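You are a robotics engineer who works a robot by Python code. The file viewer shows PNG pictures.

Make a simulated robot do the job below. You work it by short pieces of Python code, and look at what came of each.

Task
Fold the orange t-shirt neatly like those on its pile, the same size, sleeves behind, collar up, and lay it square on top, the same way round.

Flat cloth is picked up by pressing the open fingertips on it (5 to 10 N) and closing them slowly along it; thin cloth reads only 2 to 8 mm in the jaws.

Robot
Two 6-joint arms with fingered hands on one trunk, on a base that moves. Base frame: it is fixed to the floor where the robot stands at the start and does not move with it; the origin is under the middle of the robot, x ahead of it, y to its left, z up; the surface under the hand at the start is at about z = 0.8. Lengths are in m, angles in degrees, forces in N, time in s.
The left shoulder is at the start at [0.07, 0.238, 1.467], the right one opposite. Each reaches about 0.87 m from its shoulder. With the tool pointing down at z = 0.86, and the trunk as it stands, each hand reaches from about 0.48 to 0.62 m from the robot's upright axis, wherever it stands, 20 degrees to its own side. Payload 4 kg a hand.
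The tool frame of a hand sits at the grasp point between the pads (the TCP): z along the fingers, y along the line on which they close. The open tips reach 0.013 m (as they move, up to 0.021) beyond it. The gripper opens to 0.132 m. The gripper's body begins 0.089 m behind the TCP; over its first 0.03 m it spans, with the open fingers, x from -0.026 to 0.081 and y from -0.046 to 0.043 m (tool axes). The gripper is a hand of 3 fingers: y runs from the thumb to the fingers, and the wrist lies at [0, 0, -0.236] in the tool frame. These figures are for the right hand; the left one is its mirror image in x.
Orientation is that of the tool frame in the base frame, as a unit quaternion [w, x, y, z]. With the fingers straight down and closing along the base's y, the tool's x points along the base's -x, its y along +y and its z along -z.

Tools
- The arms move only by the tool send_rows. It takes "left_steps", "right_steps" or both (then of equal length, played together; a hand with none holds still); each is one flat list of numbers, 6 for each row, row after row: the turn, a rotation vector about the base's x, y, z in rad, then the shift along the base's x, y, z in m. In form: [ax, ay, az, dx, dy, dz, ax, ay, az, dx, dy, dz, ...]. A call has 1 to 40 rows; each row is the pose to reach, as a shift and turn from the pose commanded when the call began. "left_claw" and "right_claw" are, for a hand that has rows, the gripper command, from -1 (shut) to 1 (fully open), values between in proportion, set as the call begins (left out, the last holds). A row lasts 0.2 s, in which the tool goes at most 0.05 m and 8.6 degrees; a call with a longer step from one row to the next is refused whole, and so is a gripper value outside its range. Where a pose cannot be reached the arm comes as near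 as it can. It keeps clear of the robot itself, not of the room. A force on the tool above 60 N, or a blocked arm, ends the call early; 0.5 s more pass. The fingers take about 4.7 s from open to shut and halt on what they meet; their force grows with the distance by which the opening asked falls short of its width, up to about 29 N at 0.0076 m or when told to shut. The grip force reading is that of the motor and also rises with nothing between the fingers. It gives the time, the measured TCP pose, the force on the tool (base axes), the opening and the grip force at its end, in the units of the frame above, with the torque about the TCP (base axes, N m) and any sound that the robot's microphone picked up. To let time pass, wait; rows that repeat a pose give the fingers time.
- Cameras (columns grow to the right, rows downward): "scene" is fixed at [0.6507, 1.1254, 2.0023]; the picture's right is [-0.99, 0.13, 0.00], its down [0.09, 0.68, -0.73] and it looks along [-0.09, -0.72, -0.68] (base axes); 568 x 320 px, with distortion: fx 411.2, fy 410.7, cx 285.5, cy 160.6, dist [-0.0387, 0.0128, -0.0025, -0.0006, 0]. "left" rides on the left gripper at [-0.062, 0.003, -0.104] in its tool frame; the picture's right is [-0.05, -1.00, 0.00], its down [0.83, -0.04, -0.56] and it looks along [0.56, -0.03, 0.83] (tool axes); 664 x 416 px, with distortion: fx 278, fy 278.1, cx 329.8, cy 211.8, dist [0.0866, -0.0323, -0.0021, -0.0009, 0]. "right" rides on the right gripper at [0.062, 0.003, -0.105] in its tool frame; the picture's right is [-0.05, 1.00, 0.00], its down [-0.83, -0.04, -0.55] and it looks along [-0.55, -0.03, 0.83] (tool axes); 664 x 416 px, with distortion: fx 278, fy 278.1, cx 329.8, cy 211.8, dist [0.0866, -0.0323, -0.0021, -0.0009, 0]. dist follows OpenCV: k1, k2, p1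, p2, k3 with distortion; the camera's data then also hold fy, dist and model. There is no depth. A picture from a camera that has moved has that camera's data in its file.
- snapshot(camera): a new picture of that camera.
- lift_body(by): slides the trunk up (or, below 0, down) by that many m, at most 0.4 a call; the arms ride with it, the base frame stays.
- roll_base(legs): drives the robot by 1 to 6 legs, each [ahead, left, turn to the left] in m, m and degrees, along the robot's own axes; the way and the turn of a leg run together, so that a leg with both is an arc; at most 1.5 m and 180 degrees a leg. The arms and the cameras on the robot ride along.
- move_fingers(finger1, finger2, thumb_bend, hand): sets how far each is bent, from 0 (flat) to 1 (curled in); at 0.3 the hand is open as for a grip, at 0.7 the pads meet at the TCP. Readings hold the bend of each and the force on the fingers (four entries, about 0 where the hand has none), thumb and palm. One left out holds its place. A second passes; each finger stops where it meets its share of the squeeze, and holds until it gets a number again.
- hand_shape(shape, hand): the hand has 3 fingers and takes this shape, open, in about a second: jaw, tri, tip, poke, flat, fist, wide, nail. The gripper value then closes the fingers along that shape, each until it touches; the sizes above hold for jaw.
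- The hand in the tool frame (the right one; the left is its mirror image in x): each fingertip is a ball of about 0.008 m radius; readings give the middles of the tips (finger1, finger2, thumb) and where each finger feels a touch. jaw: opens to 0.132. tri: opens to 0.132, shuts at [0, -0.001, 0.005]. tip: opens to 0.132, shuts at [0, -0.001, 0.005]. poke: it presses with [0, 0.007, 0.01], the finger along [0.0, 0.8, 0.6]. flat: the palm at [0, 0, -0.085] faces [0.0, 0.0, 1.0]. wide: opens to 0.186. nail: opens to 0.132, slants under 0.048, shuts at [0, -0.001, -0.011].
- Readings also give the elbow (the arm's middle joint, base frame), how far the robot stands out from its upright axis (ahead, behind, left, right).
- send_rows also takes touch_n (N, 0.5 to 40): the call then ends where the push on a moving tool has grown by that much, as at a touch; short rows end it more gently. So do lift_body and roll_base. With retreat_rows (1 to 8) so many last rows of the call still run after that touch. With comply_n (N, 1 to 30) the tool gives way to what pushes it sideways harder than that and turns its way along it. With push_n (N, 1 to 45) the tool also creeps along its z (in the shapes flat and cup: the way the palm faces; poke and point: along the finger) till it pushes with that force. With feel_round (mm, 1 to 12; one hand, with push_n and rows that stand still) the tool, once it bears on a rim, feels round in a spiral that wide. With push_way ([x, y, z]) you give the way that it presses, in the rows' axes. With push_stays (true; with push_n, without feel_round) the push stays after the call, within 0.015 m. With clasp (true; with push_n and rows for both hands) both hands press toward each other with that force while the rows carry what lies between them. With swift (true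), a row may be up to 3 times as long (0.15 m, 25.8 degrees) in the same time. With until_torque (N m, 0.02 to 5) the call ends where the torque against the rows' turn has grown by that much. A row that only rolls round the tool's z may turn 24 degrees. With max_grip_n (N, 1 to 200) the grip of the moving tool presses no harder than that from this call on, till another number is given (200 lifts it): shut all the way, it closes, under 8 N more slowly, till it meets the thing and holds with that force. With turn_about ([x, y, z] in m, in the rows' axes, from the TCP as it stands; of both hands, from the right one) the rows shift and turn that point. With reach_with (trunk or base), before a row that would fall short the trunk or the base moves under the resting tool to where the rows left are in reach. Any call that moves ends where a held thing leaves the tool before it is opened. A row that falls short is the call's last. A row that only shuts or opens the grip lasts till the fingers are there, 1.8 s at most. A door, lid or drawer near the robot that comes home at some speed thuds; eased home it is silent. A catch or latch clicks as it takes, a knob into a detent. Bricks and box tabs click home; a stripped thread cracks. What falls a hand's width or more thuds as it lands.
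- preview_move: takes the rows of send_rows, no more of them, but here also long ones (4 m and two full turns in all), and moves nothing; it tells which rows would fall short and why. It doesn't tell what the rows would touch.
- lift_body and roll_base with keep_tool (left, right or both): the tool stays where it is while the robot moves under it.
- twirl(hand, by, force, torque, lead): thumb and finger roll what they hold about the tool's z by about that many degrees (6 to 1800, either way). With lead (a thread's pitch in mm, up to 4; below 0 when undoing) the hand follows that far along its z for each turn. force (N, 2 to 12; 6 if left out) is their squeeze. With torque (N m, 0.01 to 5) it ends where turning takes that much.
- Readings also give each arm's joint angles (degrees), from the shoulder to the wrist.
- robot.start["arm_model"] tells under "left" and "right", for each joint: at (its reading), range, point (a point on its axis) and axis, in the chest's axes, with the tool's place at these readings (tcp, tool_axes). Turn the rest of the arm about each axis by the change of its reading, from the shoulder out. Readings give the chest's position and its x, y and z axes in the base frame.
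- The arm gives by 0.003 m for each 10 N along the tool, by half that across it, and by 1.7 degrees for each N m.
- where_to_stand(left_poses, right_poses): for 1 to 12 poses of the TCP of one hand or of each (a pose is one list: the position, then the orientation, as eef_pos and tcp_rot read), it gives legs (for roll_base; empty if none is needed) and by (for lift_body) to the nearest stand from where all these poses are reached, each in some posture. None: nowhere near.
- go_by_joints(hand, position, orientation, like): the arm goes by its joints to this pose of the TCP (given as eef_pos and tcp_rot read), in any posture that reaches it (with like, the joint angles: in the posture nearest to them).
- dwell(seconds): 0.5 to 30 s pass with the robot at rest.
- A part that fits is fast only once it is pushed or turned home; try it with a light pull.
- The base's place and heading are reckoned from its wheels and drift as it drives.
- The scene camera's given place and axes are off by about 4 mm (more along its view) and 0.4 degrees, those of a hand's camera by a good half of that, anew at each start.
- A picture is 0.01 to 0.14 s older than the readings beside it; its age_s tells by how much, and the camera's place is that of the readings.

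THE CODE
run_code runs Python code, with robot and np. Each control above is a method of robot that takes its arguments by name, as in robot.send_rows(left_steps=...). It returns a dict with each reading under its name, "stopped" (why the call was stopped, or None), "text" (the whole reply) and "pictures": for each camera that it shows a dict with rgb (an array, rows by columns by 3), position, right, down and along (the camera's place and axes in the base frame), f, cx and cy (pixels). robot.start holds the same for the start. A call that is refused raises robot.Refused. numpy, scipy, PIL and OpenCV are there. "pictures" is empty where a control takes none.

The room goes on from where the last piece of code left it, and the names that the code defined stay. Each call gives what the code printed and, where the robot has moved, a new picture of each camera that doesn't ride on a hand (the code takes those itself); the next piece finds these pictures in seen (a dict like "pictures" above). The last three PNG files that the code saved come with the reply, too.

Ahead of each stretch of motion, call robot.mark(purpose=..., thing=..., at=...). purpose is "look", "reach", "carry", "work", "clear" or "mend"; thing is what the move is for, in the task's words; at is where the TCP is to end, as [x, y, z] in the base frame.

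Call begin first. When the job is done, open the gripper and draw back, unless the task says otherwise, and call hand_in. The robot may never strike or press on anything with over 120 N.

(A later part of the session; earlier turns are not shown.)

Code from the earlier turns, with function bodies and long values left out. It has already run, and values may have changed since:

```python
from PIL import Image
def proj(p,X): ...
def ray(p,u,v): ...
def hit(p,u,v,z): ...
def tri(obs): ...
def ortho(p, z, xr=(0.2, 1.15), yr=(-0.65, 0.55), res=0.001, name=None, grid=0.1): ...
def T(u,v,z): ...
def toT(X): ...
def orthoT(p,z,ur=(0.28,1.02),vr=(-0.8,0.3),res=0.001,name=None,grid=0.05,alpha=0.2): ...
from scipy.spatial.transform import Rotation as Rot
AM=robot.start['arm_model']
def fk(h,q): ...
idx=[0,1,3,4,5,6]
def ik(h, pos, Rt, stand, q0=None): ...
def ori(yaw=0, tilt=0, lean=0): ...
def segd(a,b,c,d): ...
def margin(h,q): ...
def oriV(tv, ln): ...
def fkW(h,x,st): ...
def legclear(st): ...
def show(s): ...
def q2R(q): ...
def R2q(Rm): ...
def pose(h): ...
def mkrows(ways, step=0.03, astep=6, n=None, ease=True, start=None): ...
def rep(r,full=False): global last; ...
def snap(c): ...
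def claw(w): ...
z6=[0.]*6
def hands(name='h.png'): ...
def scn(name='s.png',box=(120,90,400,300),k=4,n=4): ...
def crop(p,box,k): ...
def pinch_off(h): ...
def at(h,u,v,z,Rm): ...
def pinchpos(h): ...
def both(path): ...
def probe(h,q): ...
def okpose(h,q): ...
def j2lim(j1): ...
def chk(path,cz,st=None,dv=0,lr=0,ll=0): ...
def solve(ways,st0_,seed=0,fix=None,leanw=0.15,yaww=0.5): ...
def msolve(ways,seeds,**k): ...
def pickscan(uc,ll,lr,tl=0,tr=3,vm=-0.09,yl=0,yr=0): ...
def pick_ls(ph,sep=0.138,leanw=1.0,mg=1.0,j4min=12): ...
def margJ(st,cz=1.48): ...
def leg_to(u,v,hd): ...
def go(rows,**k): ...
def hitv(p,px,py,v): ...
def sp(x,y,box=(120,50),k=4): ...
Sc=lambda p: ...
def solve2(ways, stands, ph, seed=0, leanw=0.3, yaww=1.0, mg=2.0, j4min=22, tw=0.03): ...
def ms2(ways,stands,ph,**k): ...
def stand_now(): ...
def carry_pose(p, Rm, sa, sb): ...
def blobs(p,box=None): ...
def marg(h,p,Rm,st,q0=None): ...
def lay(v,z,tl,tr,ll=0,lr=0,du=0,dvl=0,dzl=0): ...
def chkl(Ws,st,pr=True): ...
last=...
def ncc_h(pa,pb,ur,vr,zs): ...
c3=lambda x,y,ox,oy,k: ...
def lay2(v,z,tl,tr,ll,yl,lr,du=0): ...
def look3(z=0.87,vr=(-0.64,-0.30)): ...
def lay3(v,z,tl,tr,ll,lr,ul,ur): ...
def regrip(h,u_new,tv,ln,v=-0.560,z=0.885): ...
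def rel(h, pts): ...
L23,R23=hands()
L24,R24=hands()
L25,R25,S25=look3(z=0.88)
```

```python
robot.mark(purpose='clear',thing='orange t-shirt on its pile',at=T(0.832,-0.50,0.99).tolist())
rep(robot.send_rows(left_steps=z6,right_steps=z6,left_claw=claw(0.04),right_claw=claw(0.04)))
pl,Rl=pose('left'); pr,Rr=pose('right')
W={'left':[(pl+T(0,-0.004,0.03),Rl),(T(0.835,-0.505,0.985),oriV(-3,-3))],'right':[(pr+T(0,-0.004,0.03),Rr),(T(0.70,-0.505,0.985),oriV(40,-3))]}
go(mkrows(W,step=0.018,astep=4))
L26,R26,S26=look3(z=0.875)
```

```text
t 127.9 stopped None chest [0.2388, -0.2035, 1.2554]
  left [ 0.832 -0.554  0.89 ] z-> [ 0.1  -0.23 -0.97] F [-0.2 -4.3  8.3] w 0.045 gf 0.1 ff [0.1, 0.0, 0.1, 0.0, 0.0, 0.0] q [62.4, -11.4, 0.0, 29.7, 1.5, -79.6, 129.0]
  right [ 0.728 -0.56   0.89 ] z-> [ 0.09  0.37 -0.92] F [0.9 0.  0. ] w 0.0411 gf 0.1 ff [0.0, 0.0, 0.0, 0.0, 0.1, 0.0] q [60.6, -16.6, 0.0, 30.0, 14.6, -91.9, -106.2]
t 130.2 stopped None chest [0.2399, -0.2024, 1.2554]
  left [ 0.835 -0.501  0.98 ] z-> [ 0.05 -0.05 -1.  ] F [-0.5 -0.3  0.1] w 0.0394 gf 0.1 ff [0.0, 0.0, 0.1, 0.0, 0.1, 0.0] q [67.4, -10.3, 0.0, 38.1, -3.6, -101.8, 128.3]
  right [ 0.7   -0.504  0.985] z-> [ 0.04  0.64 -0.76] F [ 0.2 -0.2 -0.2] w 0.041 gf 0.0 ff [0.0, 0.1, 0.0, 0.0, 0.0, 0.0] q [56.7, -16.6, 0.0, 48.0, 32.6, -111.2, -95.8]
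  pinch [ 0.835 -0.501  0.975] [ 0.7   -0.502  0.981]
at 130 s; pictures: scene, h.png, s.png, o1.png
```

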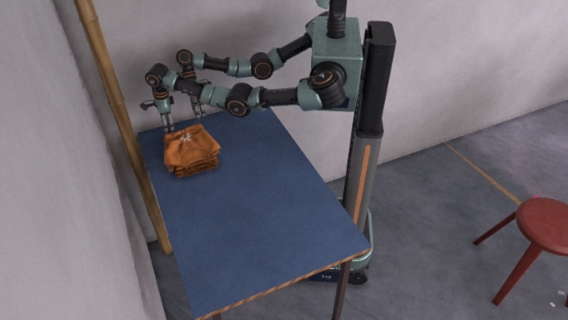

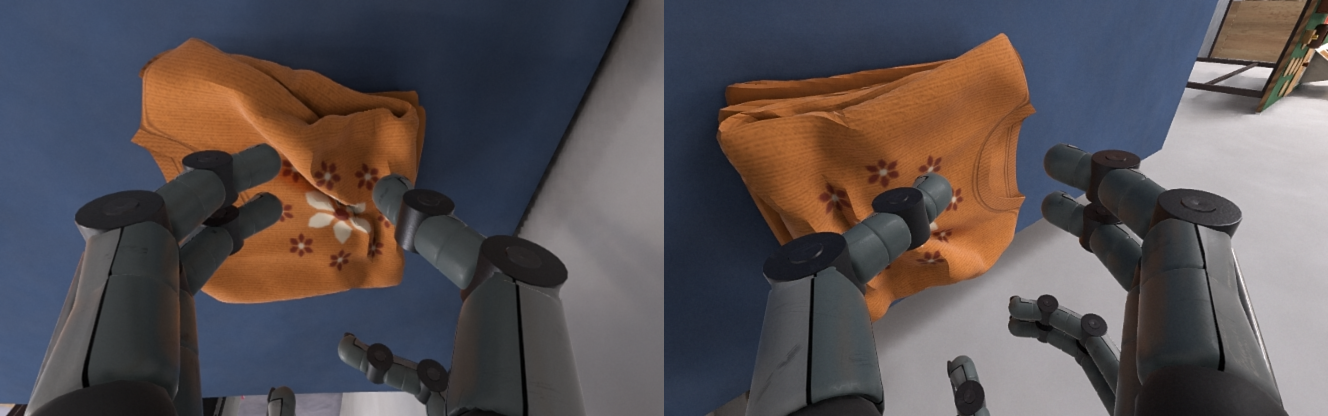

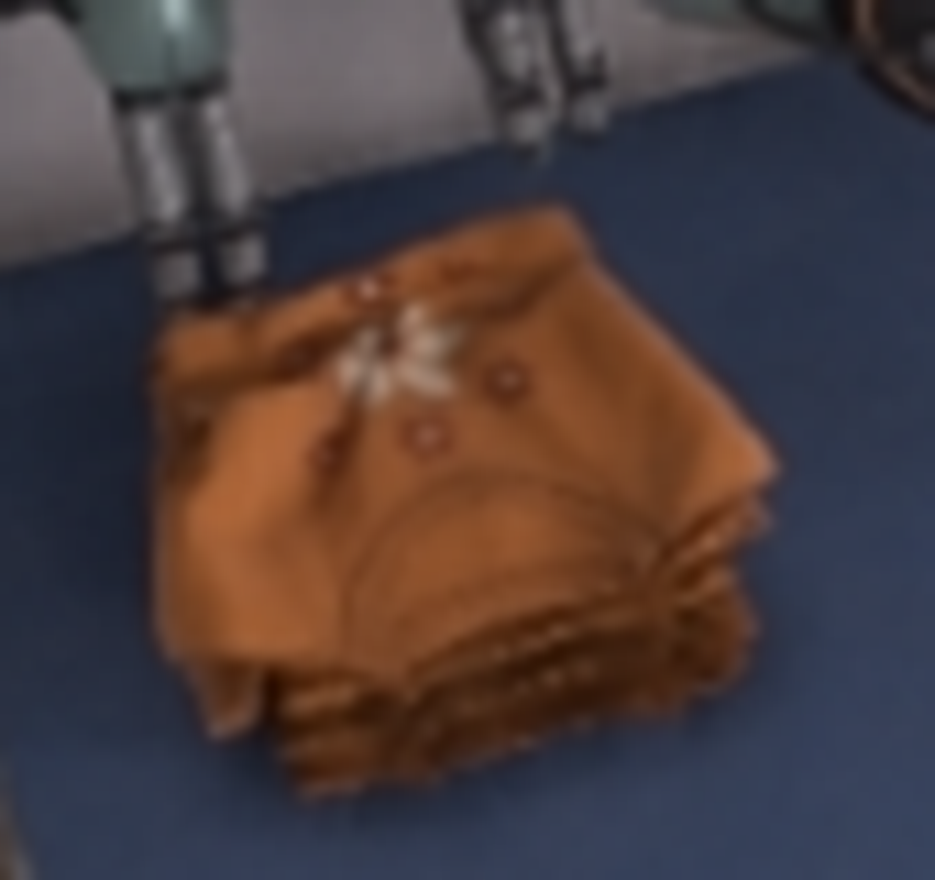

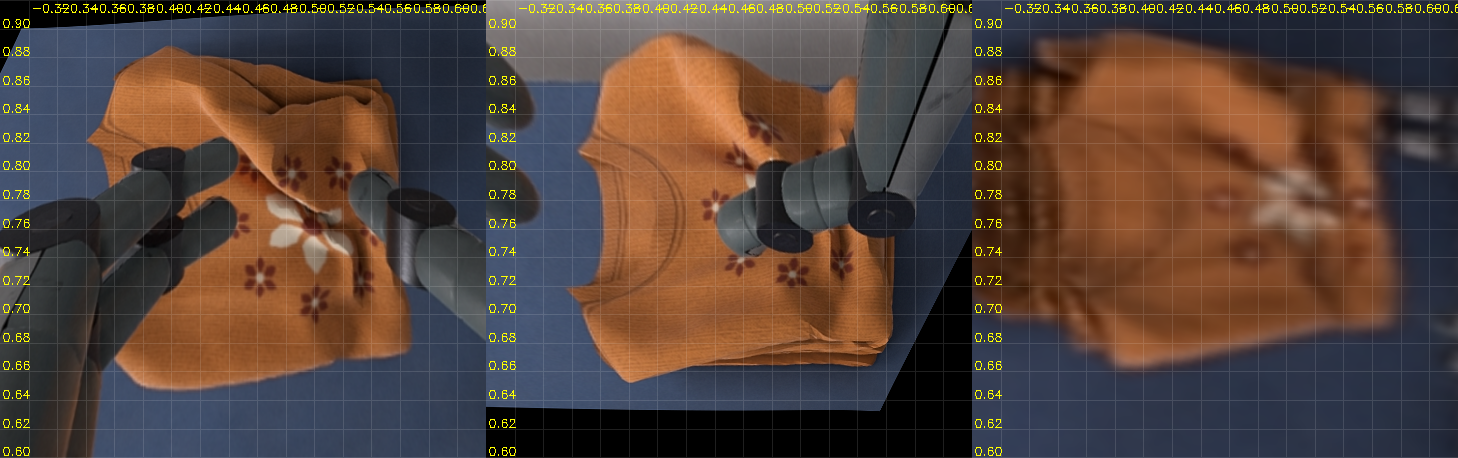

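```python
print(stand_now())
L27,R27,S27=look3(0.87,(-0.66,-0.28))
```

```text
[  0.162  -0.265 -12.7     1.255]
at 130 s; pictures: h.png, s.png, o1.png
```

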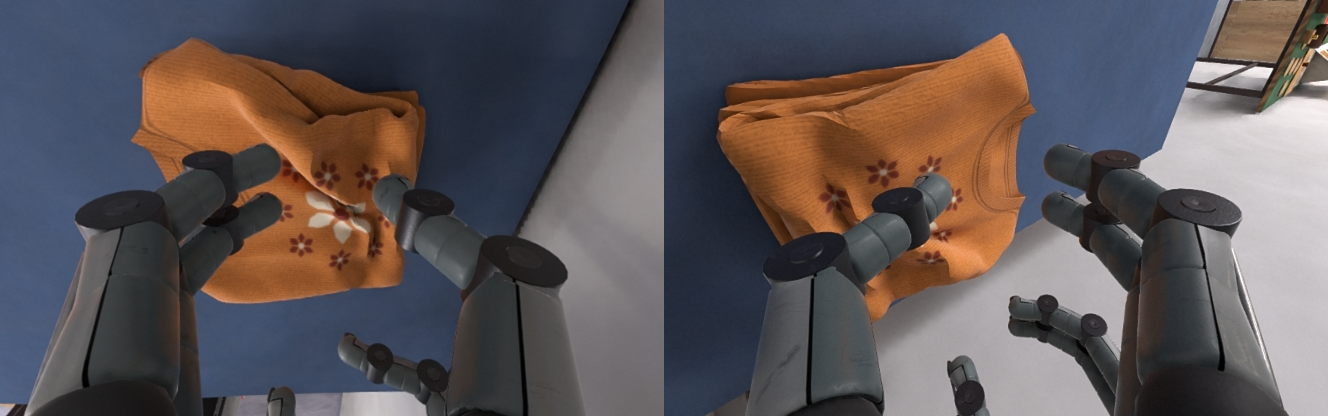

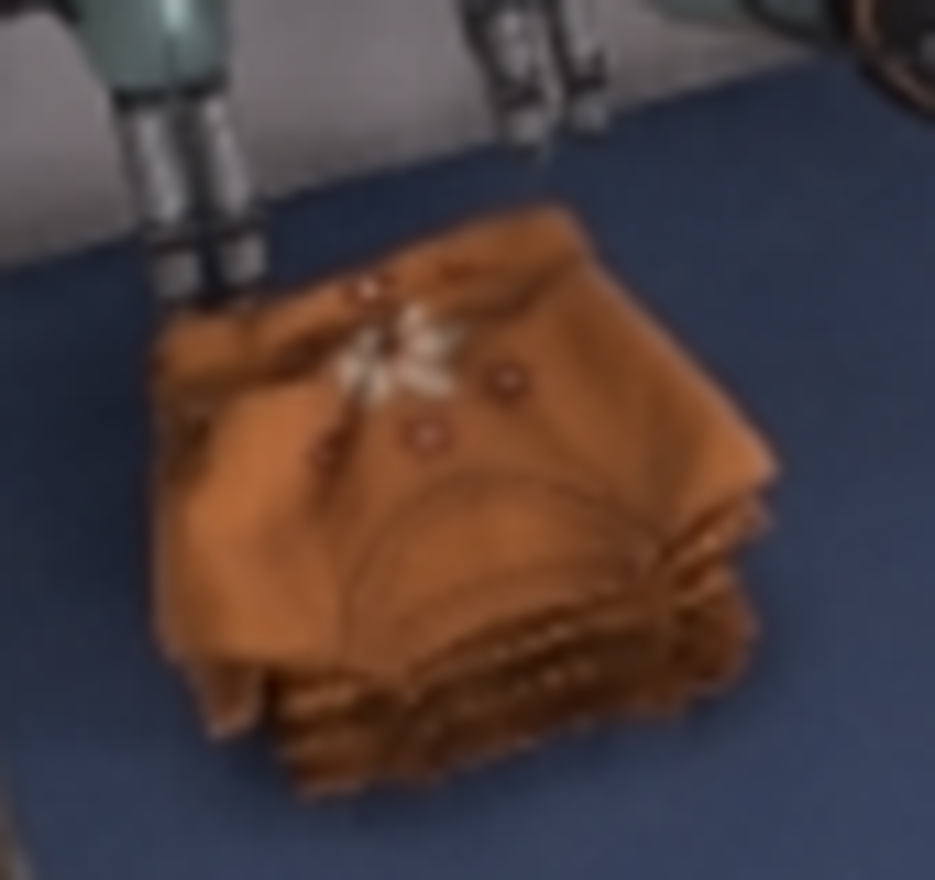

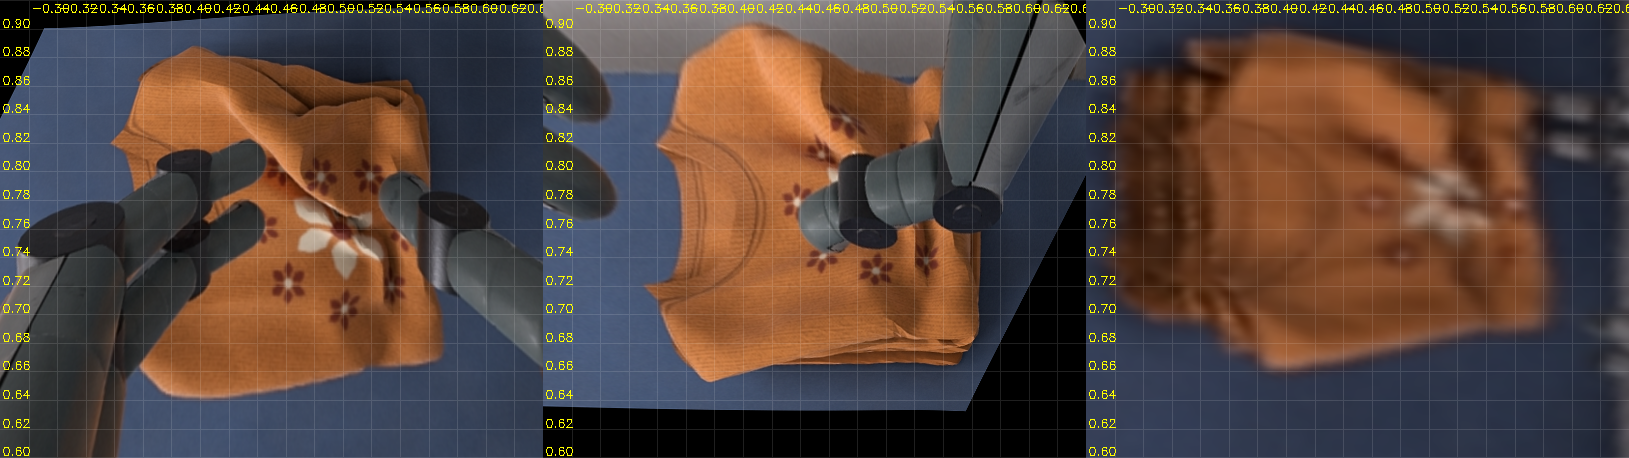

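```python
a=Image.fromarray(L27['rgb']).crop((120,20,440,320)).resize((1280,1200),Image.LANCZOS); a.save('c1.png')
a=Image.fromarray(R27['rgb']).crop((40,20,390,330)).resize((1400,1240),Image.LANCZOS); a.save('c2.png')
Image.fromarray(S27['rgb']).resize((1704,960),Image.LANCZOS).save('c3.png')
print(toT(L27['position']),toT(R27['position']))
```

```text
[ 0.893 -0.492  1.088] [ 0.634 -0.569  1.065]
at 130 s; pictures: c1.png, c2.png, c3.png
```

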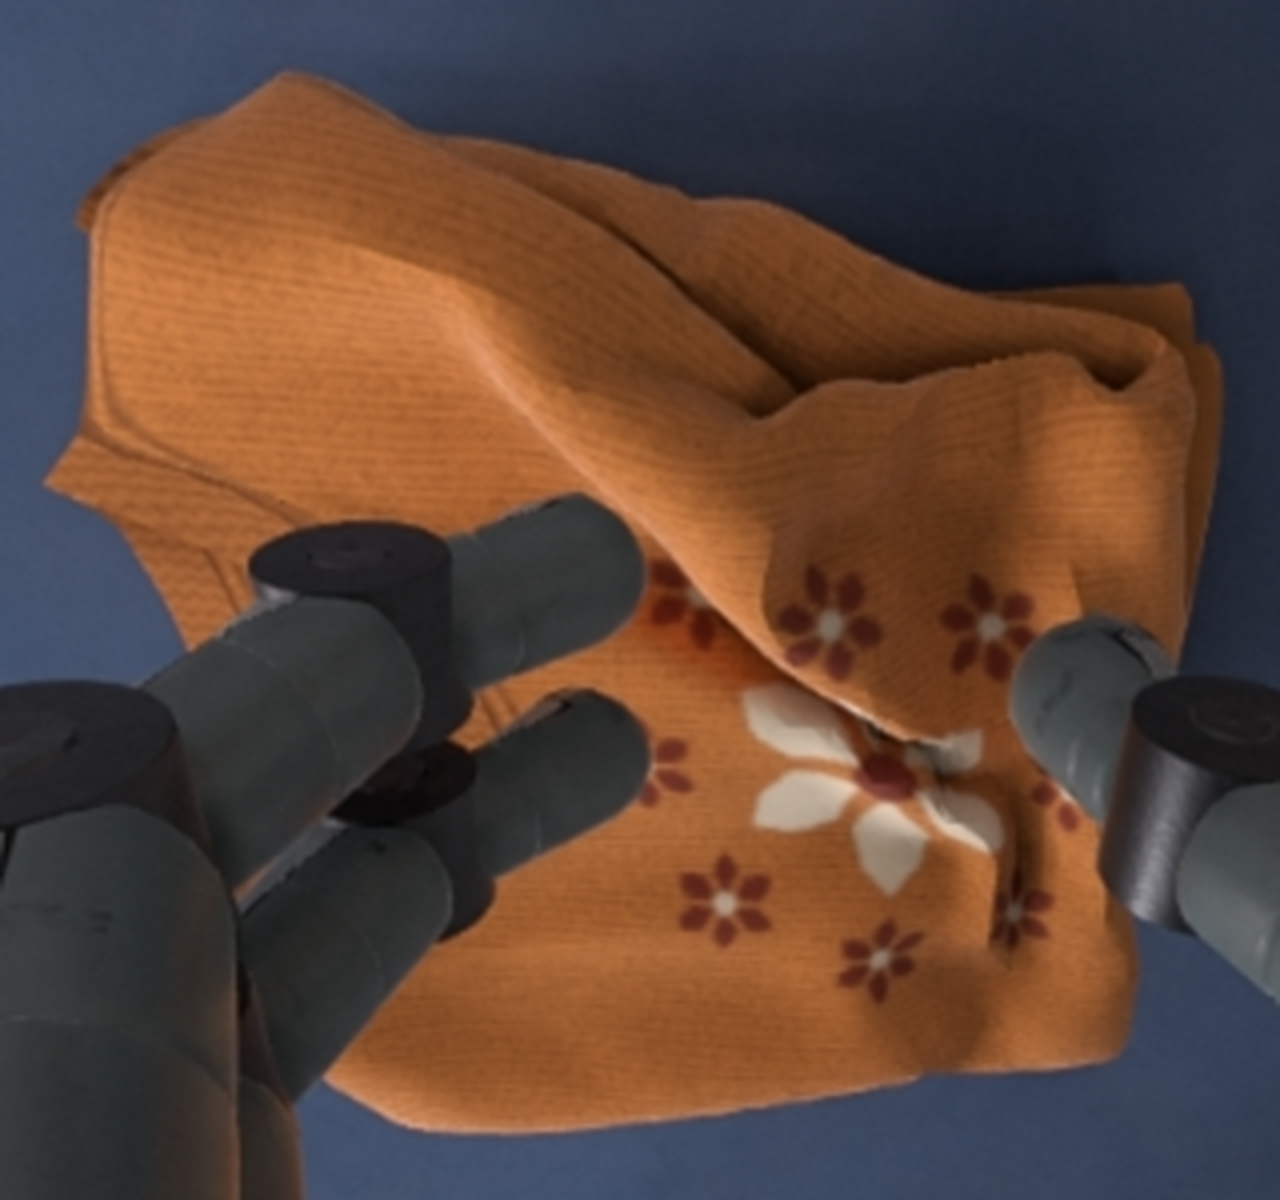

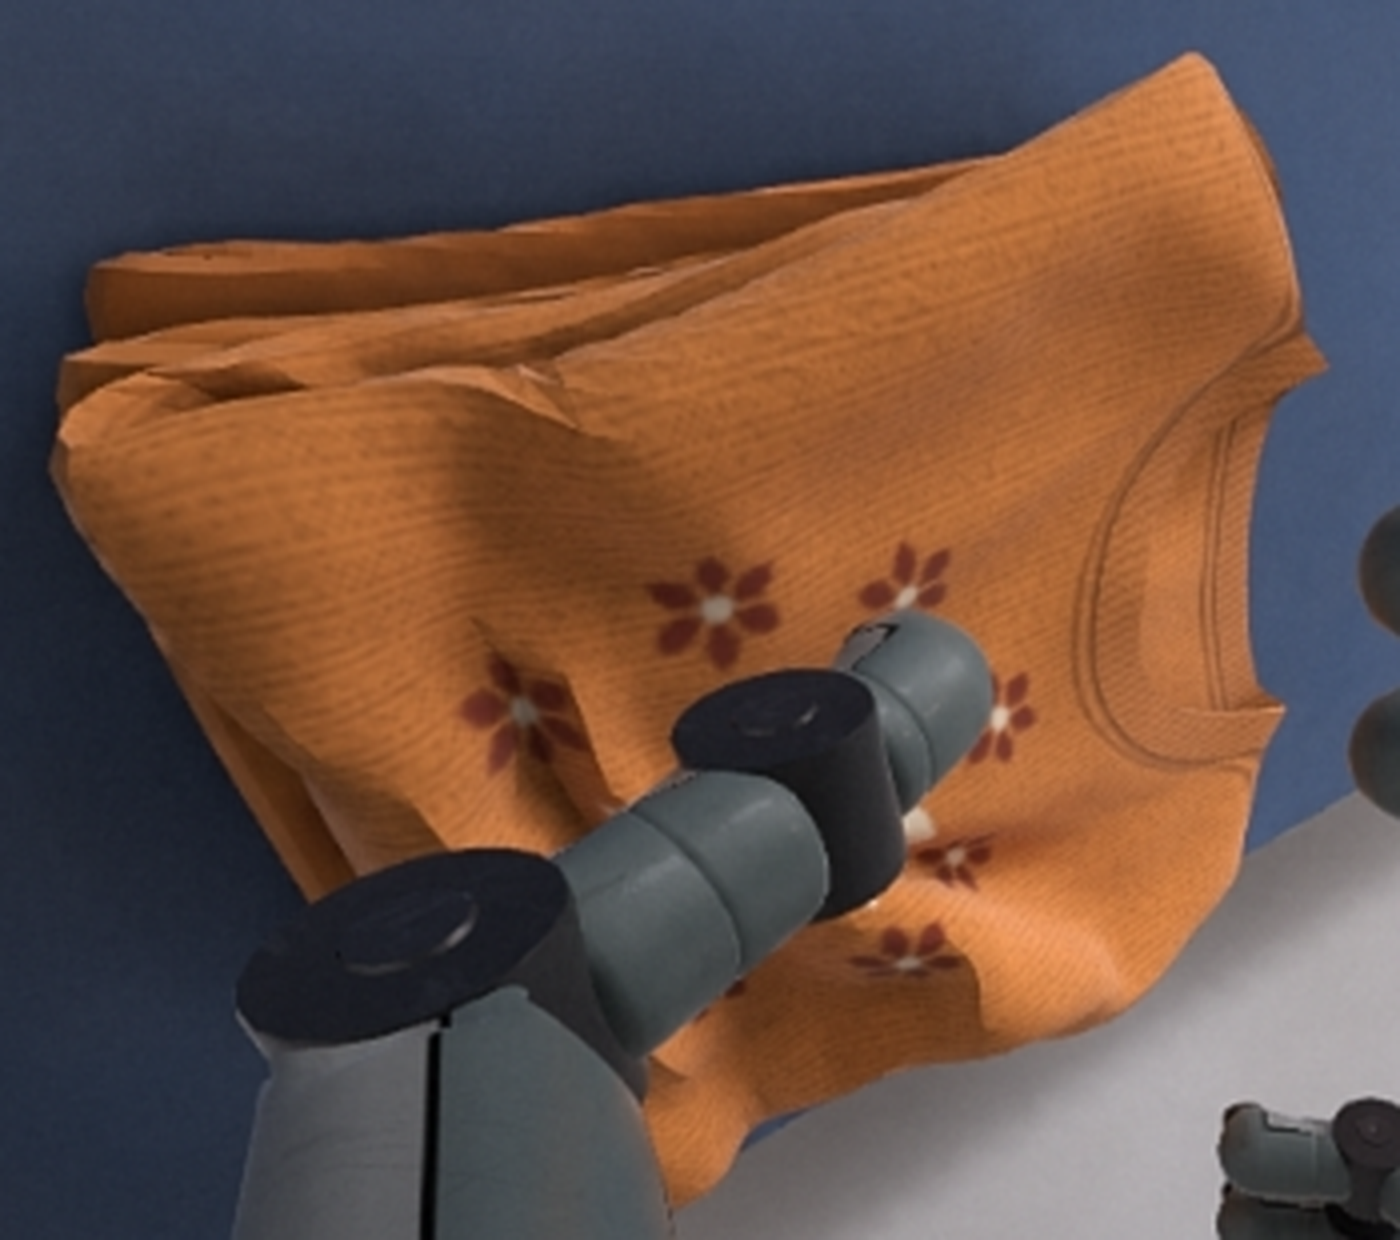

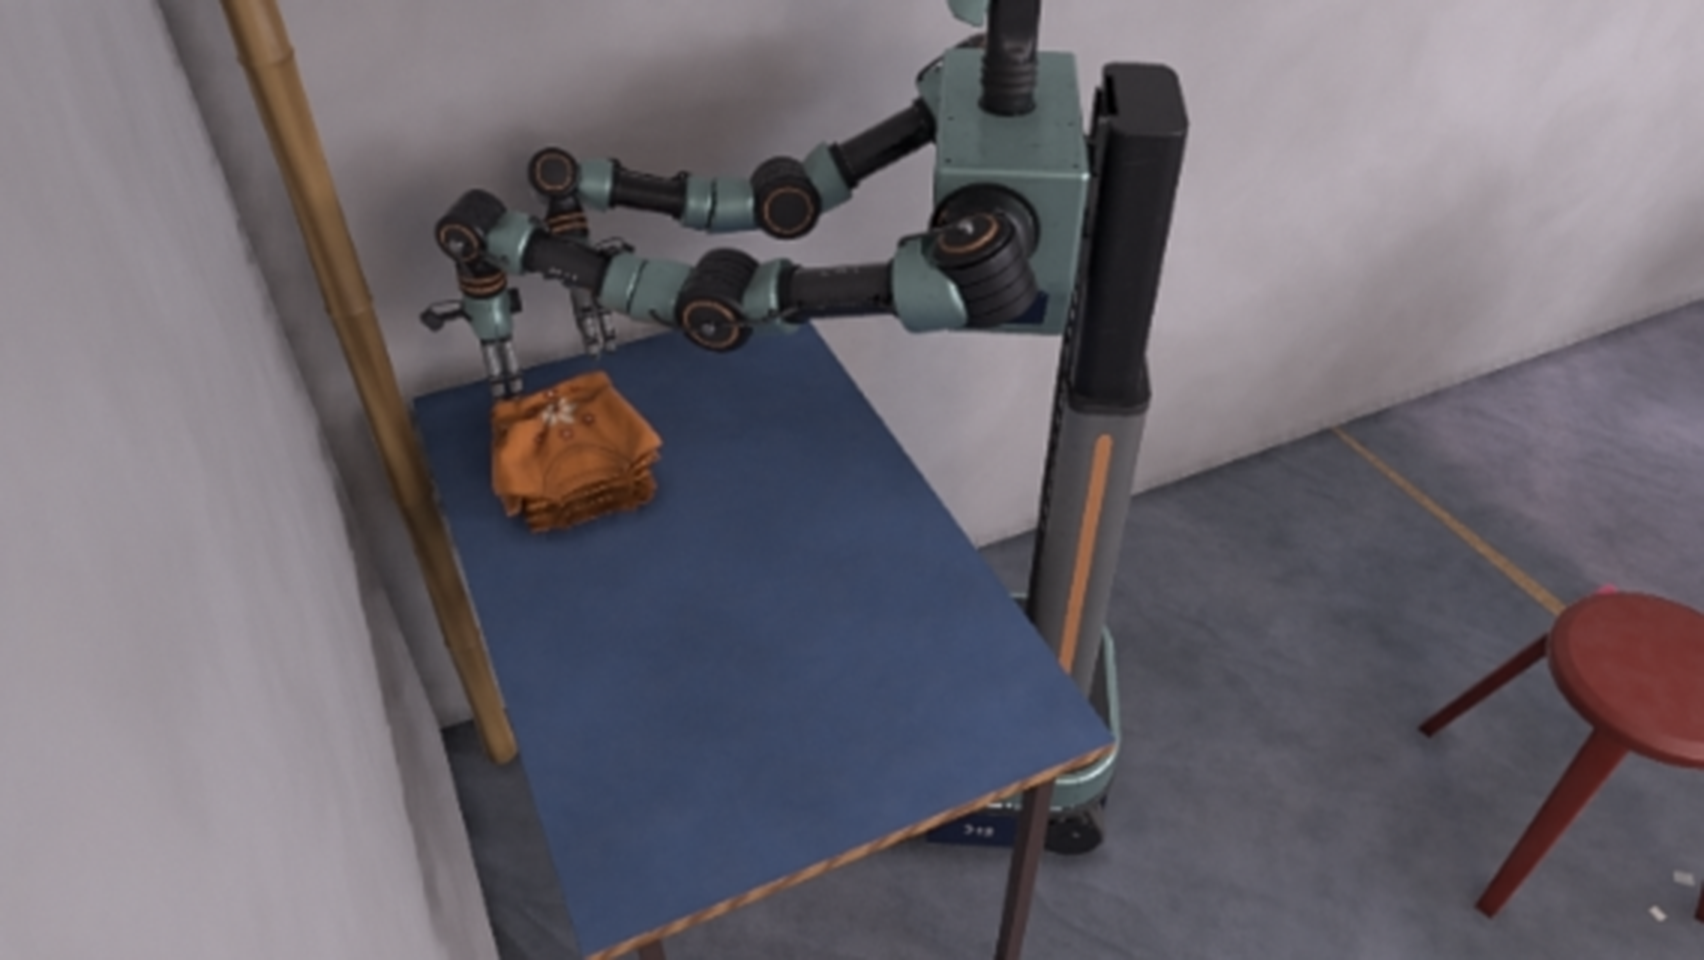

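```python
def iks(h,p,Rm,st,n=14):
    rng=np.random.default_rng(0); rg=np.array(AM[h]['range']); out=[]
    for i in range(n):
        q0=np.array([rng.uniform(20,70),rng.uniform(-15,30),0,rng.uniform(30,100),rng.uniform(-160,160),rng.uniform(-110,110),rng.uniform(-170,170)])
        q,e,ea,pts=ik(h,p,Rm,st,q0)
        if e<3 and ea<1.5 and not any(np.abs(q-o).max()<5 for o in out): out.append(q)
    return out
for st in [stand_now(),np.array([0.18,-0.16,-12.7,1.255]),np.array([0.2,-0.25,0,1.255]),np.array([0.2,-0.3,17.3,1.255])]:
    print('stand',st)
    for nm,h,pp,Rm in [('L cam below 35','left',(0.77,-0.43,0.875),ori(180,0,35)),('L cam below 55','left',(0.77,-0.43,0.875),ori(180,0,55)),('L cam top 50','left',(0.77,-0.43,0.875),ori(0,0,-50)),('L V -35','left',(0.77,-0.43,0.875),oriV(-35,0)),
                   ('R U0','right',(0.765,-0.40,0.88),ori(0,0,20)),('R U0 up','right',(0.765,-0.41,0.95),ori(0,0,30)),('R V','right',(0.765,-0.40,0.88),oriV(20,0))]:
        print('  ',nm,[ (q[idx].round(0).tolist(),round(q[1]-j2lim(q[0]),1)) for q in iks(h,T(*pp),Rm,st)])
```

```text
stand [  0.162  -0.265 -12.7     1.255]
   L cam below 35 [([26.0, 6.0, 84.0, -144.0, 92.0, 35.0], np.float64(18.2)), ([26.0, 6.0, 84.0, 36.0, -92.0, -145.0], np.float64(18.3))]
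   L cam below 55 [([19.0, 14.0, 83.0, -118.0, 75.0, 27.0], np.float64(24.3)), ([19.0, 14.0, 83.0, 62.0, -75.0, -153.0], np.float64(24.3))]
   L cam top 50 [([21.0, 12.0, 84.0, -125.0, 79.0, -150.0], np.float64(23.1)), ([21.0, 12.0, 84.0, 55.0, -79.0, 30.0], np.float64(23.1))]
   L V -35 [([26.0, 6.0, 84.0, -144.0, 92.0, -55.0], np.float64(18.2)), ([26.0, 6.0, 84.0, 36.0, -92.0, 125.0], np.float64(18.2))]
   R U0 []
   R U0 up []
   R V []
stand [  0.18   -0.16  -12.7     1.255]
   L cam below 35 [([34.0, -8.0, 73.0, -157.0, 86.0, 36.0], np.float64(6.5)), ([34.0, -8.0, 73.0, 23.0, -86.0, -144.0], np.float64(6.6))]
   L cam below 55 [([26.0, -1.0, 75.0, -133.0, 73.0, 27.0], np.float64(10.7)), ([26.0, -1.0, 75.0, 47.0, -73.0, -153.0], np.float64(10.7))]
   L cam top 50 [([27.0, -3.0, 75.0, -140.0, 76.0, -150.0], np.float64(9.7)), ([27.0, -3.0, 75.0, 40.0, -76.0, 30.0], np.float64(9.7))]
   L V -35 [([34.0, -8.0, 73.0, -157.0, 86.0, -54.0], np.float64(6.5)), ([34.0, -8.0, 73.0, 23.0, -86.0, 126.0], np.float64(6.5))]
   R U0 []
   R U0 up []
   R V []
stand [ 0.2   -0.25   0.     1.255]
   L cam below 35 [([30.0, -15.0, 76.0, -161.0, 93.0, 27.0], np.float64(-1.9)), ([30.0, -15.0, 76.0, 19.0, -93.0, -153.0], np.float64(-1.9))]
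   L cam below 55 [([24.0, -7.0, 77.0, -135.0, 81.0, 20.0], np.float64(4.0)), ([24.0, -7.0, 77.0, 45.0, -81.0, -160.0], np.float64(4.0))]
   L cam top 50 [([26.0, -9.0, 77.0, -142.0, 84.0, -157.0], np.float64(2.5)), ([26.0, -9.0, 77.0, 38.0, -84.0, 23.0], np.float64(2.6))]
   L V -35 [([30.0, -15.0, 76.0, -161.0, 93.0, -63.0], np.float64(-2.0)), ([30.0, -15.0, 76.0, 19.0, -93.0, 117.0], np.float64(-1.9))]
   R U0 [([46.0, -21.0, 54.0, 6.0, -103.0, -1.0], np.float64(-3.4))]
   R U0 up [([49.0, -16.0, 59.0, 21.0, -111.0, 3.0], np.float64(1.9))]
   R V [([46.0, -21.0, 54.0, 6.0, -103.0, -91.0], np.float64(-3.4))]
stand [ 0.2   -0.3   17.3    1.255]
   L cam below 35 []
   L cam below 55 [([34.0, -20.0, 57.0, -142.0, 83.0, 9.0], np.float64(-5.5)), ([34.0, -20.0, 57.0, 38.0, -83.0, -171.0], np.float64(-5.4))]
   L cam top 50 [([35.0, -21.0, 59.0, -148.0, 85.0, -169.0], np.float64(-7.0)), ([35.0, -21.0, 59.0, 32.0, -85.0, 11.0], np.float64(-7.0))]
   L V -35 []
   R U0 [([33.0, -7.0, 80.0, -164.0, 111.0, -170.0], np.float64(6.5)), ([33.0, -8.0, 80.0, 14.0, -111.0, 10.0], np.float64(5.6))]
   R U0 up []
   R V [([33.0, -7.0, 80.0, -164.0, 111.0, 100.0], np.float64(6.5)), ([33.0, -8.0, 80.0, 14.0, -111.0, -80.0], np.float64(5.6))]
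at 130 s; pictures: none, as the robot has not moved
```

```python
qL=[26,6,0,84,50,-80,-150]; qR=[46,-18,0,54,6,-103,-1]
def score(st,ln0=20,pr=False):
    P=[('right',(0.765,-0.395,0.87),ori(0,0,ln0),qR),('right',(0.765,-0.41,0.94),ori(0,0,ln0+10),qR),('right',(0.765,-0.44,0.99),ori(0,0,ln0+15),qR),
       ('left',(0.77,-0.27,0.89),ori(180,0,45),qL),('left',(0.70,-0.45,0.875),ori(180,0,50),qL),('left',(0.85,-0.44,0.875),ori(180,0,50),qL),('left',(0.86,-0.37,0.865),ori(180,0,40),qL)]
    mm=99
    for h,p,Rm,q0 in P:
        q,e,m,pts=marg(h,T(*p),Rm,st,q0)
        s=min(m-e,(115+q[5])/1.5,(q[3]-12)/5,(172-abs(q[6]))/3); mm=min(mm,s)
        if pr: print(h,p,q[idx].round(0),'e%.0f m%.1f'%(e,m),toT(pts[3]).round(2),toT(pts[5]).round(2))
    return mm
res=[]
for hd in [-12.7,-6,0,6]:
    for u in [0.16,0.2,0.24]:
        for v in [-0.3,-0.25,-0.2,-0.15,-0.1]:
            for cz in [1.255]:
                st=np.array([u,v,hd,cz]); p_=np.radians(17.3-hd)
                if u-0.04*np.cos(p_)+0.115*abs(np.sin(p_))>0.275: continue
                res.append((score(st),st))
res.sort(key=lambda a:-a[0])
for s,st in res[:10]: print(round(s,1),st)
score(res[0][1],pr=True)
```

```text
-2.0 [ 0.16  -0.3    0.     1.255]
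-2.9 [ 0.16  -0.25   0.     1.255]
-3.6 [ 0.16  -0.3    6.     1.255]
-5.6 [ 0.16  -0.15  -6.     1.255]
-6.6 [  0.2    -0.15  -12.7     1.255]
-7.2 [ 0.2   -0.2   -6.     1.255]
-7.6 [ 0.16  -0.2    0.     1.255]
-7.8 [ 0.16  -0.2   -6.     1.255]
-8.0 [ 0.2   -0.25   0.     1.255]
-8.3 [ 0.2   -0.3    6.     1.255]
right (0.765, -0.395, 0.87) [ 71. -23.   4.  13. -76.   1.] e1 m-1.3 [ 0.47 -0.51  1.19] [ 0.76 -0.48  1.09]
right (0.765, -0.41, 0.94) [ 60. -20.  36.  20. -97.   3.] e0 m0.4 [ 0.45 -0.53  1.13] [ 0.77 -0.53  1.14]
right (0.765, -0.44, 0.99) [  62.  -16.   40.   29. -104.    4.] e0 m5.0 [ 0.45 -0.55  1.14] [ 0.77 -0.58  1.18]
left (0.77, -0.27, 0.89) [  24.   20.   83.   62.  -92. -158.] e0 m31.2 [ 0.47 -0.03  0.99] [ 0.77 -0.1   1.06]
left (0.7, -0.45, 0.875) [  18.   -7.   88.   40.  -88. -156.] e0 m3.1 [ 0.41 -0.17  0.96] [ 0.7  -0.27  1.03]
left (0.85, -0.44, 0.875) [  51.    1.   36.   50.  -75. -172.] e0 m19.1 [ 0.55 -0.17  1.08] [ 0.85 -0.26  1.03]
left (0.86, -0.37, 0.865) [  50.    5.   41.   42.  -82. -169.] e0 m23.0 [ 0.55 -0.15  1.07] [ 0.86 -0.22  1.05]
at 130 s; pictures: none, as the robot has not moved
```

```python
from scipy.optimize import minimize
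def obj(x,ln0):
    st=np.array([x[0]/100,x[1]/100,x[2],x[3]/100]); p_=np.radians(17.3-st[2])
    pen=max(0,st[0]-0.04*np.cos(p_)+0.115*abs(np.sin(p_))-0.27)*500+max(0,-0.36-st[1])*500+max(0,1.14-st[3])*500
    return -min(score(st,ln0),4)+pen+0.02*np.linalg.norm(x-np.array([16.2,-26.5,-12.7,125.5]))
for ln0 in [15,28]:
    x0=np.array([16,-27,0,122.])
    r=minimize(obj,x0,args=(ln0,),method='Nelder-Mead',options=dict(maxfev=130,initial_simplex=np.vstack([x0,x0+np.diag([3,4,4,-4])])))
    st=np.array([r.x[0]/100,r.x[1]/100,r.x[2],r.x[3]/100]); print(ln0,st,r.fun); score(st,ln0,True)
```

```text
15 [ 0.138 -0.274  1.369  1.189] 0.0645946337800985
right (0.765, -0.395, 0.87) [ 74. -22.  13.   9. -87.   5.] e0 m0.3 [ 0.45 -0.49  1.14] [ 0.77 -0.46  1.1 ]
right (0.765, -0.41, 0.94) [  71.  -18.   30.   20. -101.    5.] e0 m4.1 [ 0.45 -0.51  1.12] [ 0.77 -0.51  1.15]
right (0.765, -0.44, 0.99) [  75.  -13.   30.   28. -106.    4.] e0 m9.2 [ 0.45 -0.54  1.14] [ 0.77 -0.56  1.19]
left (0.77, -0.27, 0.89) [  34.   15.   81.   58.  -99. -153.] e0 m28.8 [ 0.48 -0.04  0.95] [ 0.77 -0.1   1.06]
left (0.7, -0.45, 0.875) [  28.  -12.   86.   36.  -93. -151.] e0 m0.3 [ 0.41 -0.18  0.93] [ 0.7  -0.27  1.03]
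left (0.85, -0.44, 0.875) [  64.   -2.   21.   48.  -73. -171.] e0 m18.4 [ 0.55 -0.16  1.08] [ 0.85 -0.26  1.03]
left (0.86, -0.37, 0.865) [  62.    1.   30.   40.  -82. -167.] e0 m21.9 [ 0.55 -0.14  1.06] [ 0.86 -0.22  1.05]
28 [ 0.136 -0.291  1.486  1.146] -2.098090519181744
right (0.765, -0.395, 0.87) [ 71. -19.  24.  22. -95.   4.] e0 m2.5 [ 0.45 -0.52  1.08] [ 0.77 -0.51  1.08]
right (0.765, -0.41, 0.94) [  73.  -15.   29.   34. -102.    6.] e0 m7.1 [ 0.45 -0.54  1.08] [ 0.77 -0.56  1.13]
right (0.765, -0.44, 0.99) [  78.  -10.   26.   42. -105.    6.] e0 m11.8 [ 0.45 -0.57  1.11] [ 0.77 -0.6   1.16]
left (0.77, -0.27, 0.89) [  37.   18.   84.   61. -103. -149.] e0 m32.7 [ 0.49 -0.04  0.92] [ 0.77 -0.1   1.06]
left (0.7, -0.45, 0.875) [  30.  -10.   91.   38.  -99. -147.] e0 m2.8 [ 0.43 -0.19  0.89] [ 0.7  -0.27  1.03]
left (0.85, -0.44, 0.875) [  61.   -1.   36.   47.  -82. -164.] e0 m19.3 [ 0.55 -0.17  1.02] [ 0.85 -0.26  1.03]
left (0.86, -0.37, 0.865) [  61.    3.   39.   40.  -90. -163.] e0 m23.4 [ 0.55 -0.15  1.02] [ 0.86 -0.22  1.05]
at 130 s; pictures: none, as the robot has not moved
```

```python
stM=np.array([0.148,-0.282,0.5,1.19]); print(score(stM,25,True),legclear(stM))
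for h in ['left','right']:
    p,Rm=carry_pose(*pose(h),stand_now(),np.r_[stM[:3],1.255]); print(h,toT(p))
pr_,_=carry_pose(*pose('right'),stand_now(),np.r_[stM[:3],1.255])
robot.mark(purpose='mend',thing='orange t-shirt (flared collar end)',at=[float(x) for x in pr_])
r=rep(robot.roll_base(legs=[leg_to(*stM[:3])])); print(stand_now())
L28,R28,S28=look3(0.875,(-0.62,-0.30))
```

```text
right (0.765, -0.395, 0.87) [ 65. -20.  27.  17. -93.   3.] e0 m0.7 [ 0.45 -0.51  1.09] [ 0.77 -0.49  1.08]
right (0.765, -0.41, 0.94) [  67.  -16.   34.   29. -102.    4.] e0 m5.1 [ 0.45 -0.53  1.1 ] [ 0.77 -0.55  1.13]
right (0.765, -0.44, 0.99) [  71.  -12.   34.   38. -106.    5.] e0 m10.1 [ 0.45 -0.56  1.12] [ 0.77 -0.59  1.17]
left (0.77, -0.27, 0.89) [  31.   18.   85.   61.  -98. -151.] e0 m30.9 [ 0.48 -0.03  0.94] [ 0.77 -0.1   1.06]
left (0.7, -0.45, 0.875) [  25.  -11.   90.   37.  -94. -150.] e0 m0.8 [ 0.42 -0.18  0.92] [ 0.7  -0.27  1.03]
left (0.85, -0.44, 0.875) [  56.   -1.   38.   47.  -79. -166.] e0 m18.4 [ 0.55 -0.16  1.04] [ 0.85 -0.26  1.03]
left (0.86, -0.37, 0.865) [  55.    3.   42.   40.  -87. -164.] e0 m22.4 [ 0.55 -0.14  1.03] [ 0.86 -0.22  1.05]
0.6805608320171282 0.25391017972625307
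left [ 0.857 -0.357  0.98 ]
right [ 0.726 -0.392  0.985]
t 131.5 stopped None chest [0.2312, -0.2223, 1.2554]
  left [ 0.858 -0.356  0.98 ] z-> [ 0.05 -0.04 -1.  ] F [-0.5 -0.4  0.1] w 0.0394 gf 0.0 ff [0.0, 0.0, 0.0, 0.1, 0.1, 0.1] q [67.4, -10.4, 0.0, 38.0, -3.6, -101.8, 128.3]
  right [ 0.727 -0.391  0.985] z-> [-0.11  0.64 -0.76] F [0.1 0.2 0.2] w 0.041 gf 0.1 ff [0.1, 0.0, 0.1, 0.1, 0.0, 0.1] q [56.8, -16.5, 0.0, 47.8, 32.7, -111.1, -95.8]
[ 0.149 -0.277  0.8    1.255]
at 132 s; pictures: scene, h.png, s.png, o1.png
```

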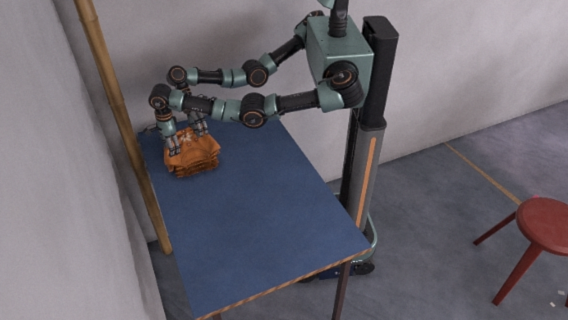

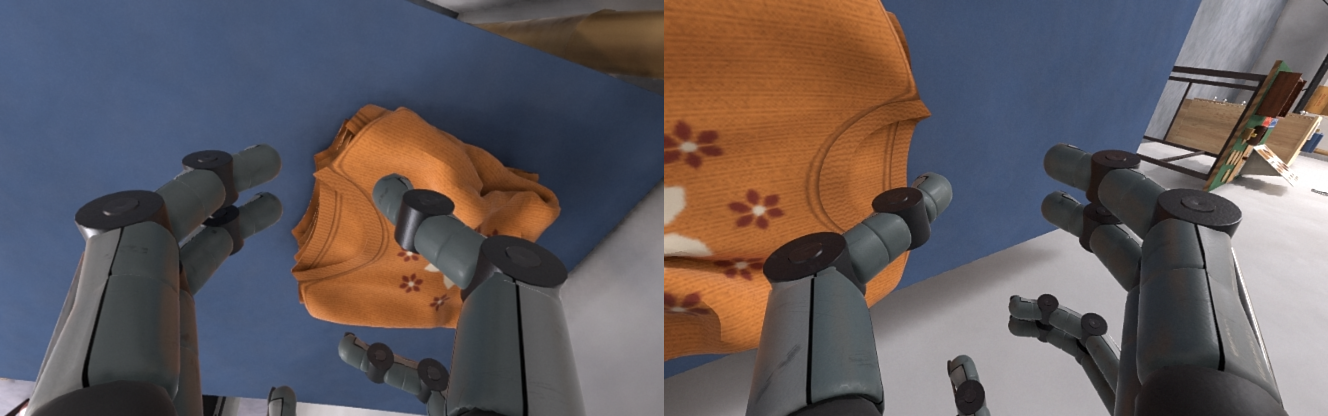

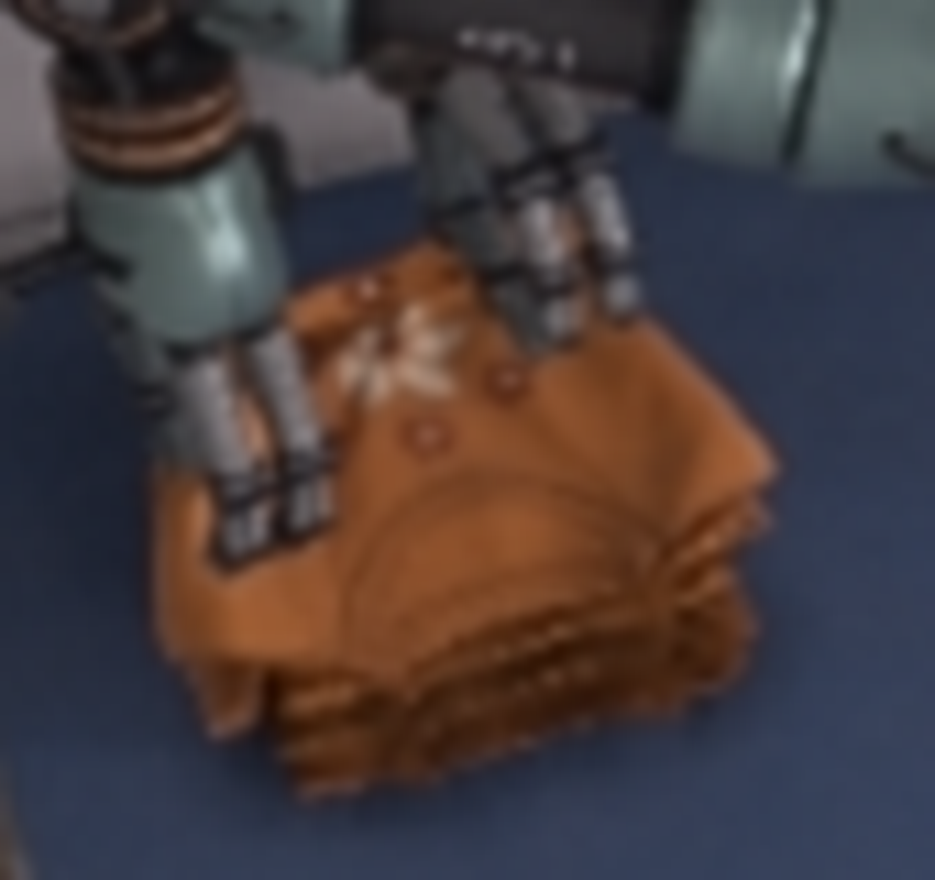

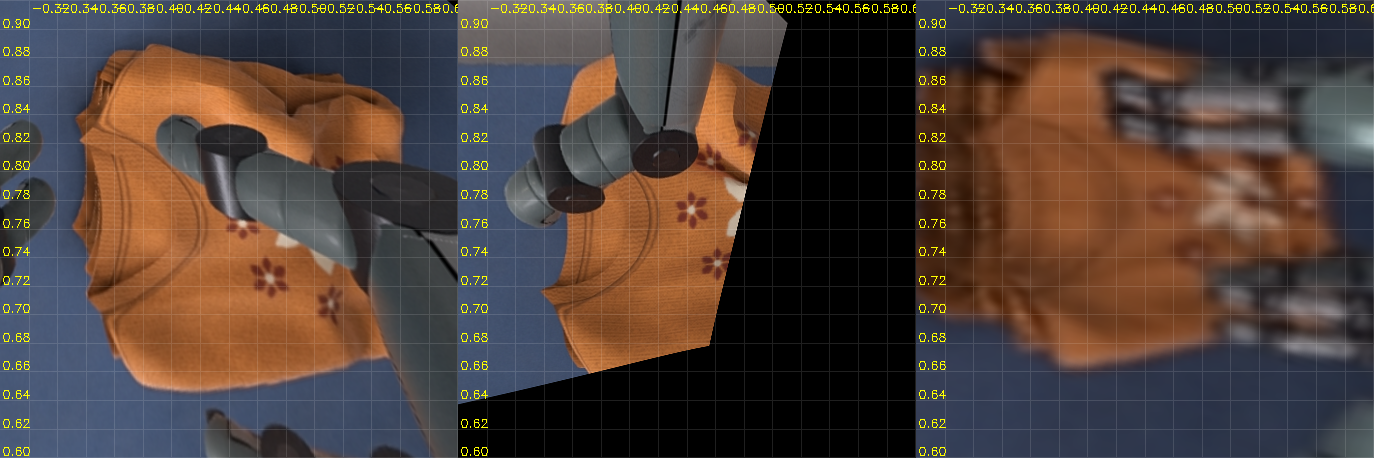

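```python
def sm(t): t=np.clip(t,0,1); return t*t*(3-2*t)
def rollpath(h,p1,R1,sign,n,tp=(0,1),tr=(0,1)):
    p0,R0=pose(h); z0,z1=R0[:,2],R1[:,2]; ax=np.cross(z0,z1); ang=np.arctan2(np.linalg.norm(ax),z0@z1); ax/=np.linalg.norm(ax)
    Rt=Rot.from_rotvec(ax*ang).as_matrix(); M=(Rt@R0).T@R1; th=np.arctan2(M[1,0],M[0,0])
    if th*sign<0: th+=sign*2*np.pi
    out=[]
    for t in np.arange(1,n+1)/n:
        a=sm((t-tp[0])/(tp[1]-tp[0])); x=np.clip((t-tr[0])/(tr[1]-tr[0]),0,1); b=0.6*x+0.4*sm(x)
        Rm=Rot.from_rotvec(ax*ang*a).as_matrix()@R0@Rot.from_euler('z',th*b).as_matrix()
        out.append(np.r_[Rot.from_matrix(Rm@R0.T).as_rotvec(),(p1-p0)*a])
    print(h,'roll',np.degrees(th)); return np.ravel(out).tolist()
dz=0.065
rows=dict(left_steps=rollpath('left',T(0.78,-0.275,0.875+dz),ori(180,0,48),1,18,(0,0.6),(0,1)),
          right_steps=rollpath('right',T(0.765,-0.405,0.925+dz),ori(0,0,26),1,18,(0.4,1),(0.4,1)))
print(robot.preview_move(**rows)['text'])
```

```text
left roll 281.8336360898858
right roll 103.08308538073774
left hand would fall short: row 12, 13, 14, 15, 16, 17, 18 (row 12: joint 5 at its end (1 is at the shoulder); short by 0.001 m and 176.0 degrees; another posture of the arm reaches the last pose; with reach_with the robot looks for a place from which the rows are in reach)
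left fingertips at the last pose, as now bent (base frame): [[0.799, -0.035, 0.927], [0.803, -0.049, 0.946], [0.855, -0.024, 0.937]]
right fingertips at the last pose, as now bent (base frame): [[0.873, -0.138, 0.991], [0.88, -0.159, 0.98], [0.822, -0.166, 0.987]]
at 132 s; pictures: scene
```

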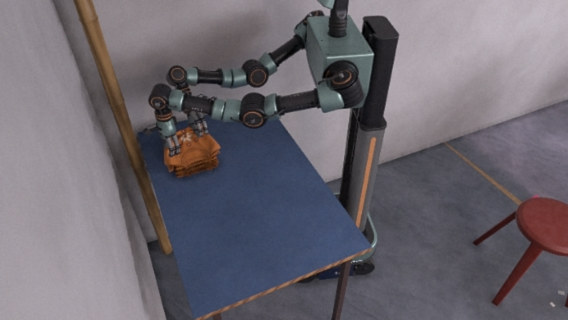

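```python
def unwrap(st):
    X=np.array(st).reshape(-1,6).copy(); prev=np.zeros(3)
    for i in range(len(X)):
        r=X[i,:3]; a=np.linalg.norm(r)
        if a>1e-6:
            r2=r*(1-2*np.pi/a)
            if np.linalg.norm(r2-prev)<np.linalg.norm(r-prev): r=r2
        X[i,:3]=r; prev=r
    return X.ravel().tolist()
rows['left_steps']=unwrap(rows['left_steps'])
X=np.array(rows['left_steps']).reshape(-1,6); print(np.degrees(np.linalg.norm(np.diff(np.vstack([np.zeros(6),X]),axis=0)[:,:3],axis=1)).round(0))
print(robot.preview_move(**rows)['text'])
```

```text
[10. 13. 15. 16. 18. 19. 19. 20. 20. 20. 20. 20. 20. 20. 20. 21. 21. 20.]
every row is in reach
left fingertips at the last pose, as now bent (base frame): [[0.799, -0.035, 0.927], [0.803, -0.049, 0.946], [0.855, -0.024, 0.937]]
right fingertips at the last pose, as now bent (base frame): [[0.873, -0.138, 0.991], [0.88, -0.159, 0.98], [0.822, -0.166, 0.987]]
at 132 s; pictures: scene
```

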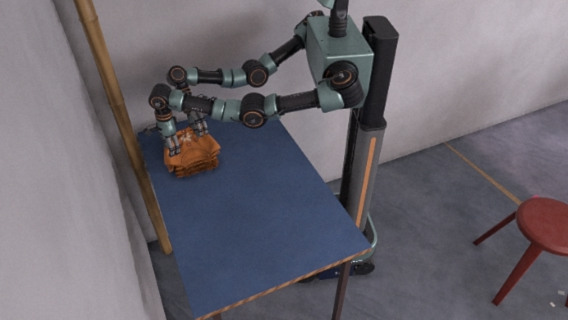

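```python
robot.mark(purpose='mend',thing='orange t-shirt (flared collar end)',at=[float(x) for x in T(0.765,-0.405,0.925)])
r=go(rows,swift=True,left_claw=claw(0.05),right_claw=claw(0.04))
if r and not r['stopped'] and abs(toT(pose('left')[0])[1]+0.275)<0.01:
    r=rep(robot.lift_body(by=-0.06))
L29,R29=hands()
Image.fromarray(np.rot90(L29['rgb'],0)).resize((1328,832),Image.LANCZOS).save('c1.png')
print(toT(L29['position']),toT(L29['down']),toT(L29['along']))
```

```text
t 136.2 stopped None chest [0.2306, -0.2211, 1.2554]
  left [ 0.78  -0.274  0.941] z-> [ 0.   -0.74 -0.67] F [ 0.1  3.8 -2.6] w 0.049 gf 0.0 ff [0.1, 0.1, 0.0, 0.0, 0.0, 0.1] q [29.7, 17.0, 0.0, 83.1, 62.2, -95.2, -153.6]
  right [ 0.765 -0.405  0.99 ] z-> [ 0.    0.44 -0.9 ] F [-0.7  0.6  1.3] w 0.041 gf 0.1 ff [0.0, 0.0, 0.0, 0.0, 0.1, 0.0] q [62.4, -19.7, 0.0, 43.2, 17.4, -105.5, 6.2]
  pinch [ 0.781 -0.278  0.938] [ 0.764 -0.403  0.986]
t 137.5 stopped None chest [0.2304, -0.2211, 1.1958]
  left [ 0.78  -0.274  0.881] z-> [ 0.   -0.74 -0.67] F [ 0.2  3.9 -2.7] w 0.049 gf 0.0 ff [0.1, 0.0, 0.1, 0.1, 0.0, 0.0] q [29.8, 17.0, 0.0, 83.1, 62.2, -95.2, -153.6]
  right [ 0.764 -0.405  0.931] z-> [ 0.    0.44 -0.9 ] F [-1.   0.6  1.2] w 0.041 gf 0.1 ff [0.0, 0.1, 0.1, 0.0, 0.0, 0.0] q [62.2, -19.8, 0.0, 43.7, 17.3, -105.8, 6.2]
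[ 0.777 -0.154  0.906] [ 0.044 -0.145  0.988] [ 0.03  -0.989 -0.147]
at 138 s; pictures: scene, h.png, c1.png
```

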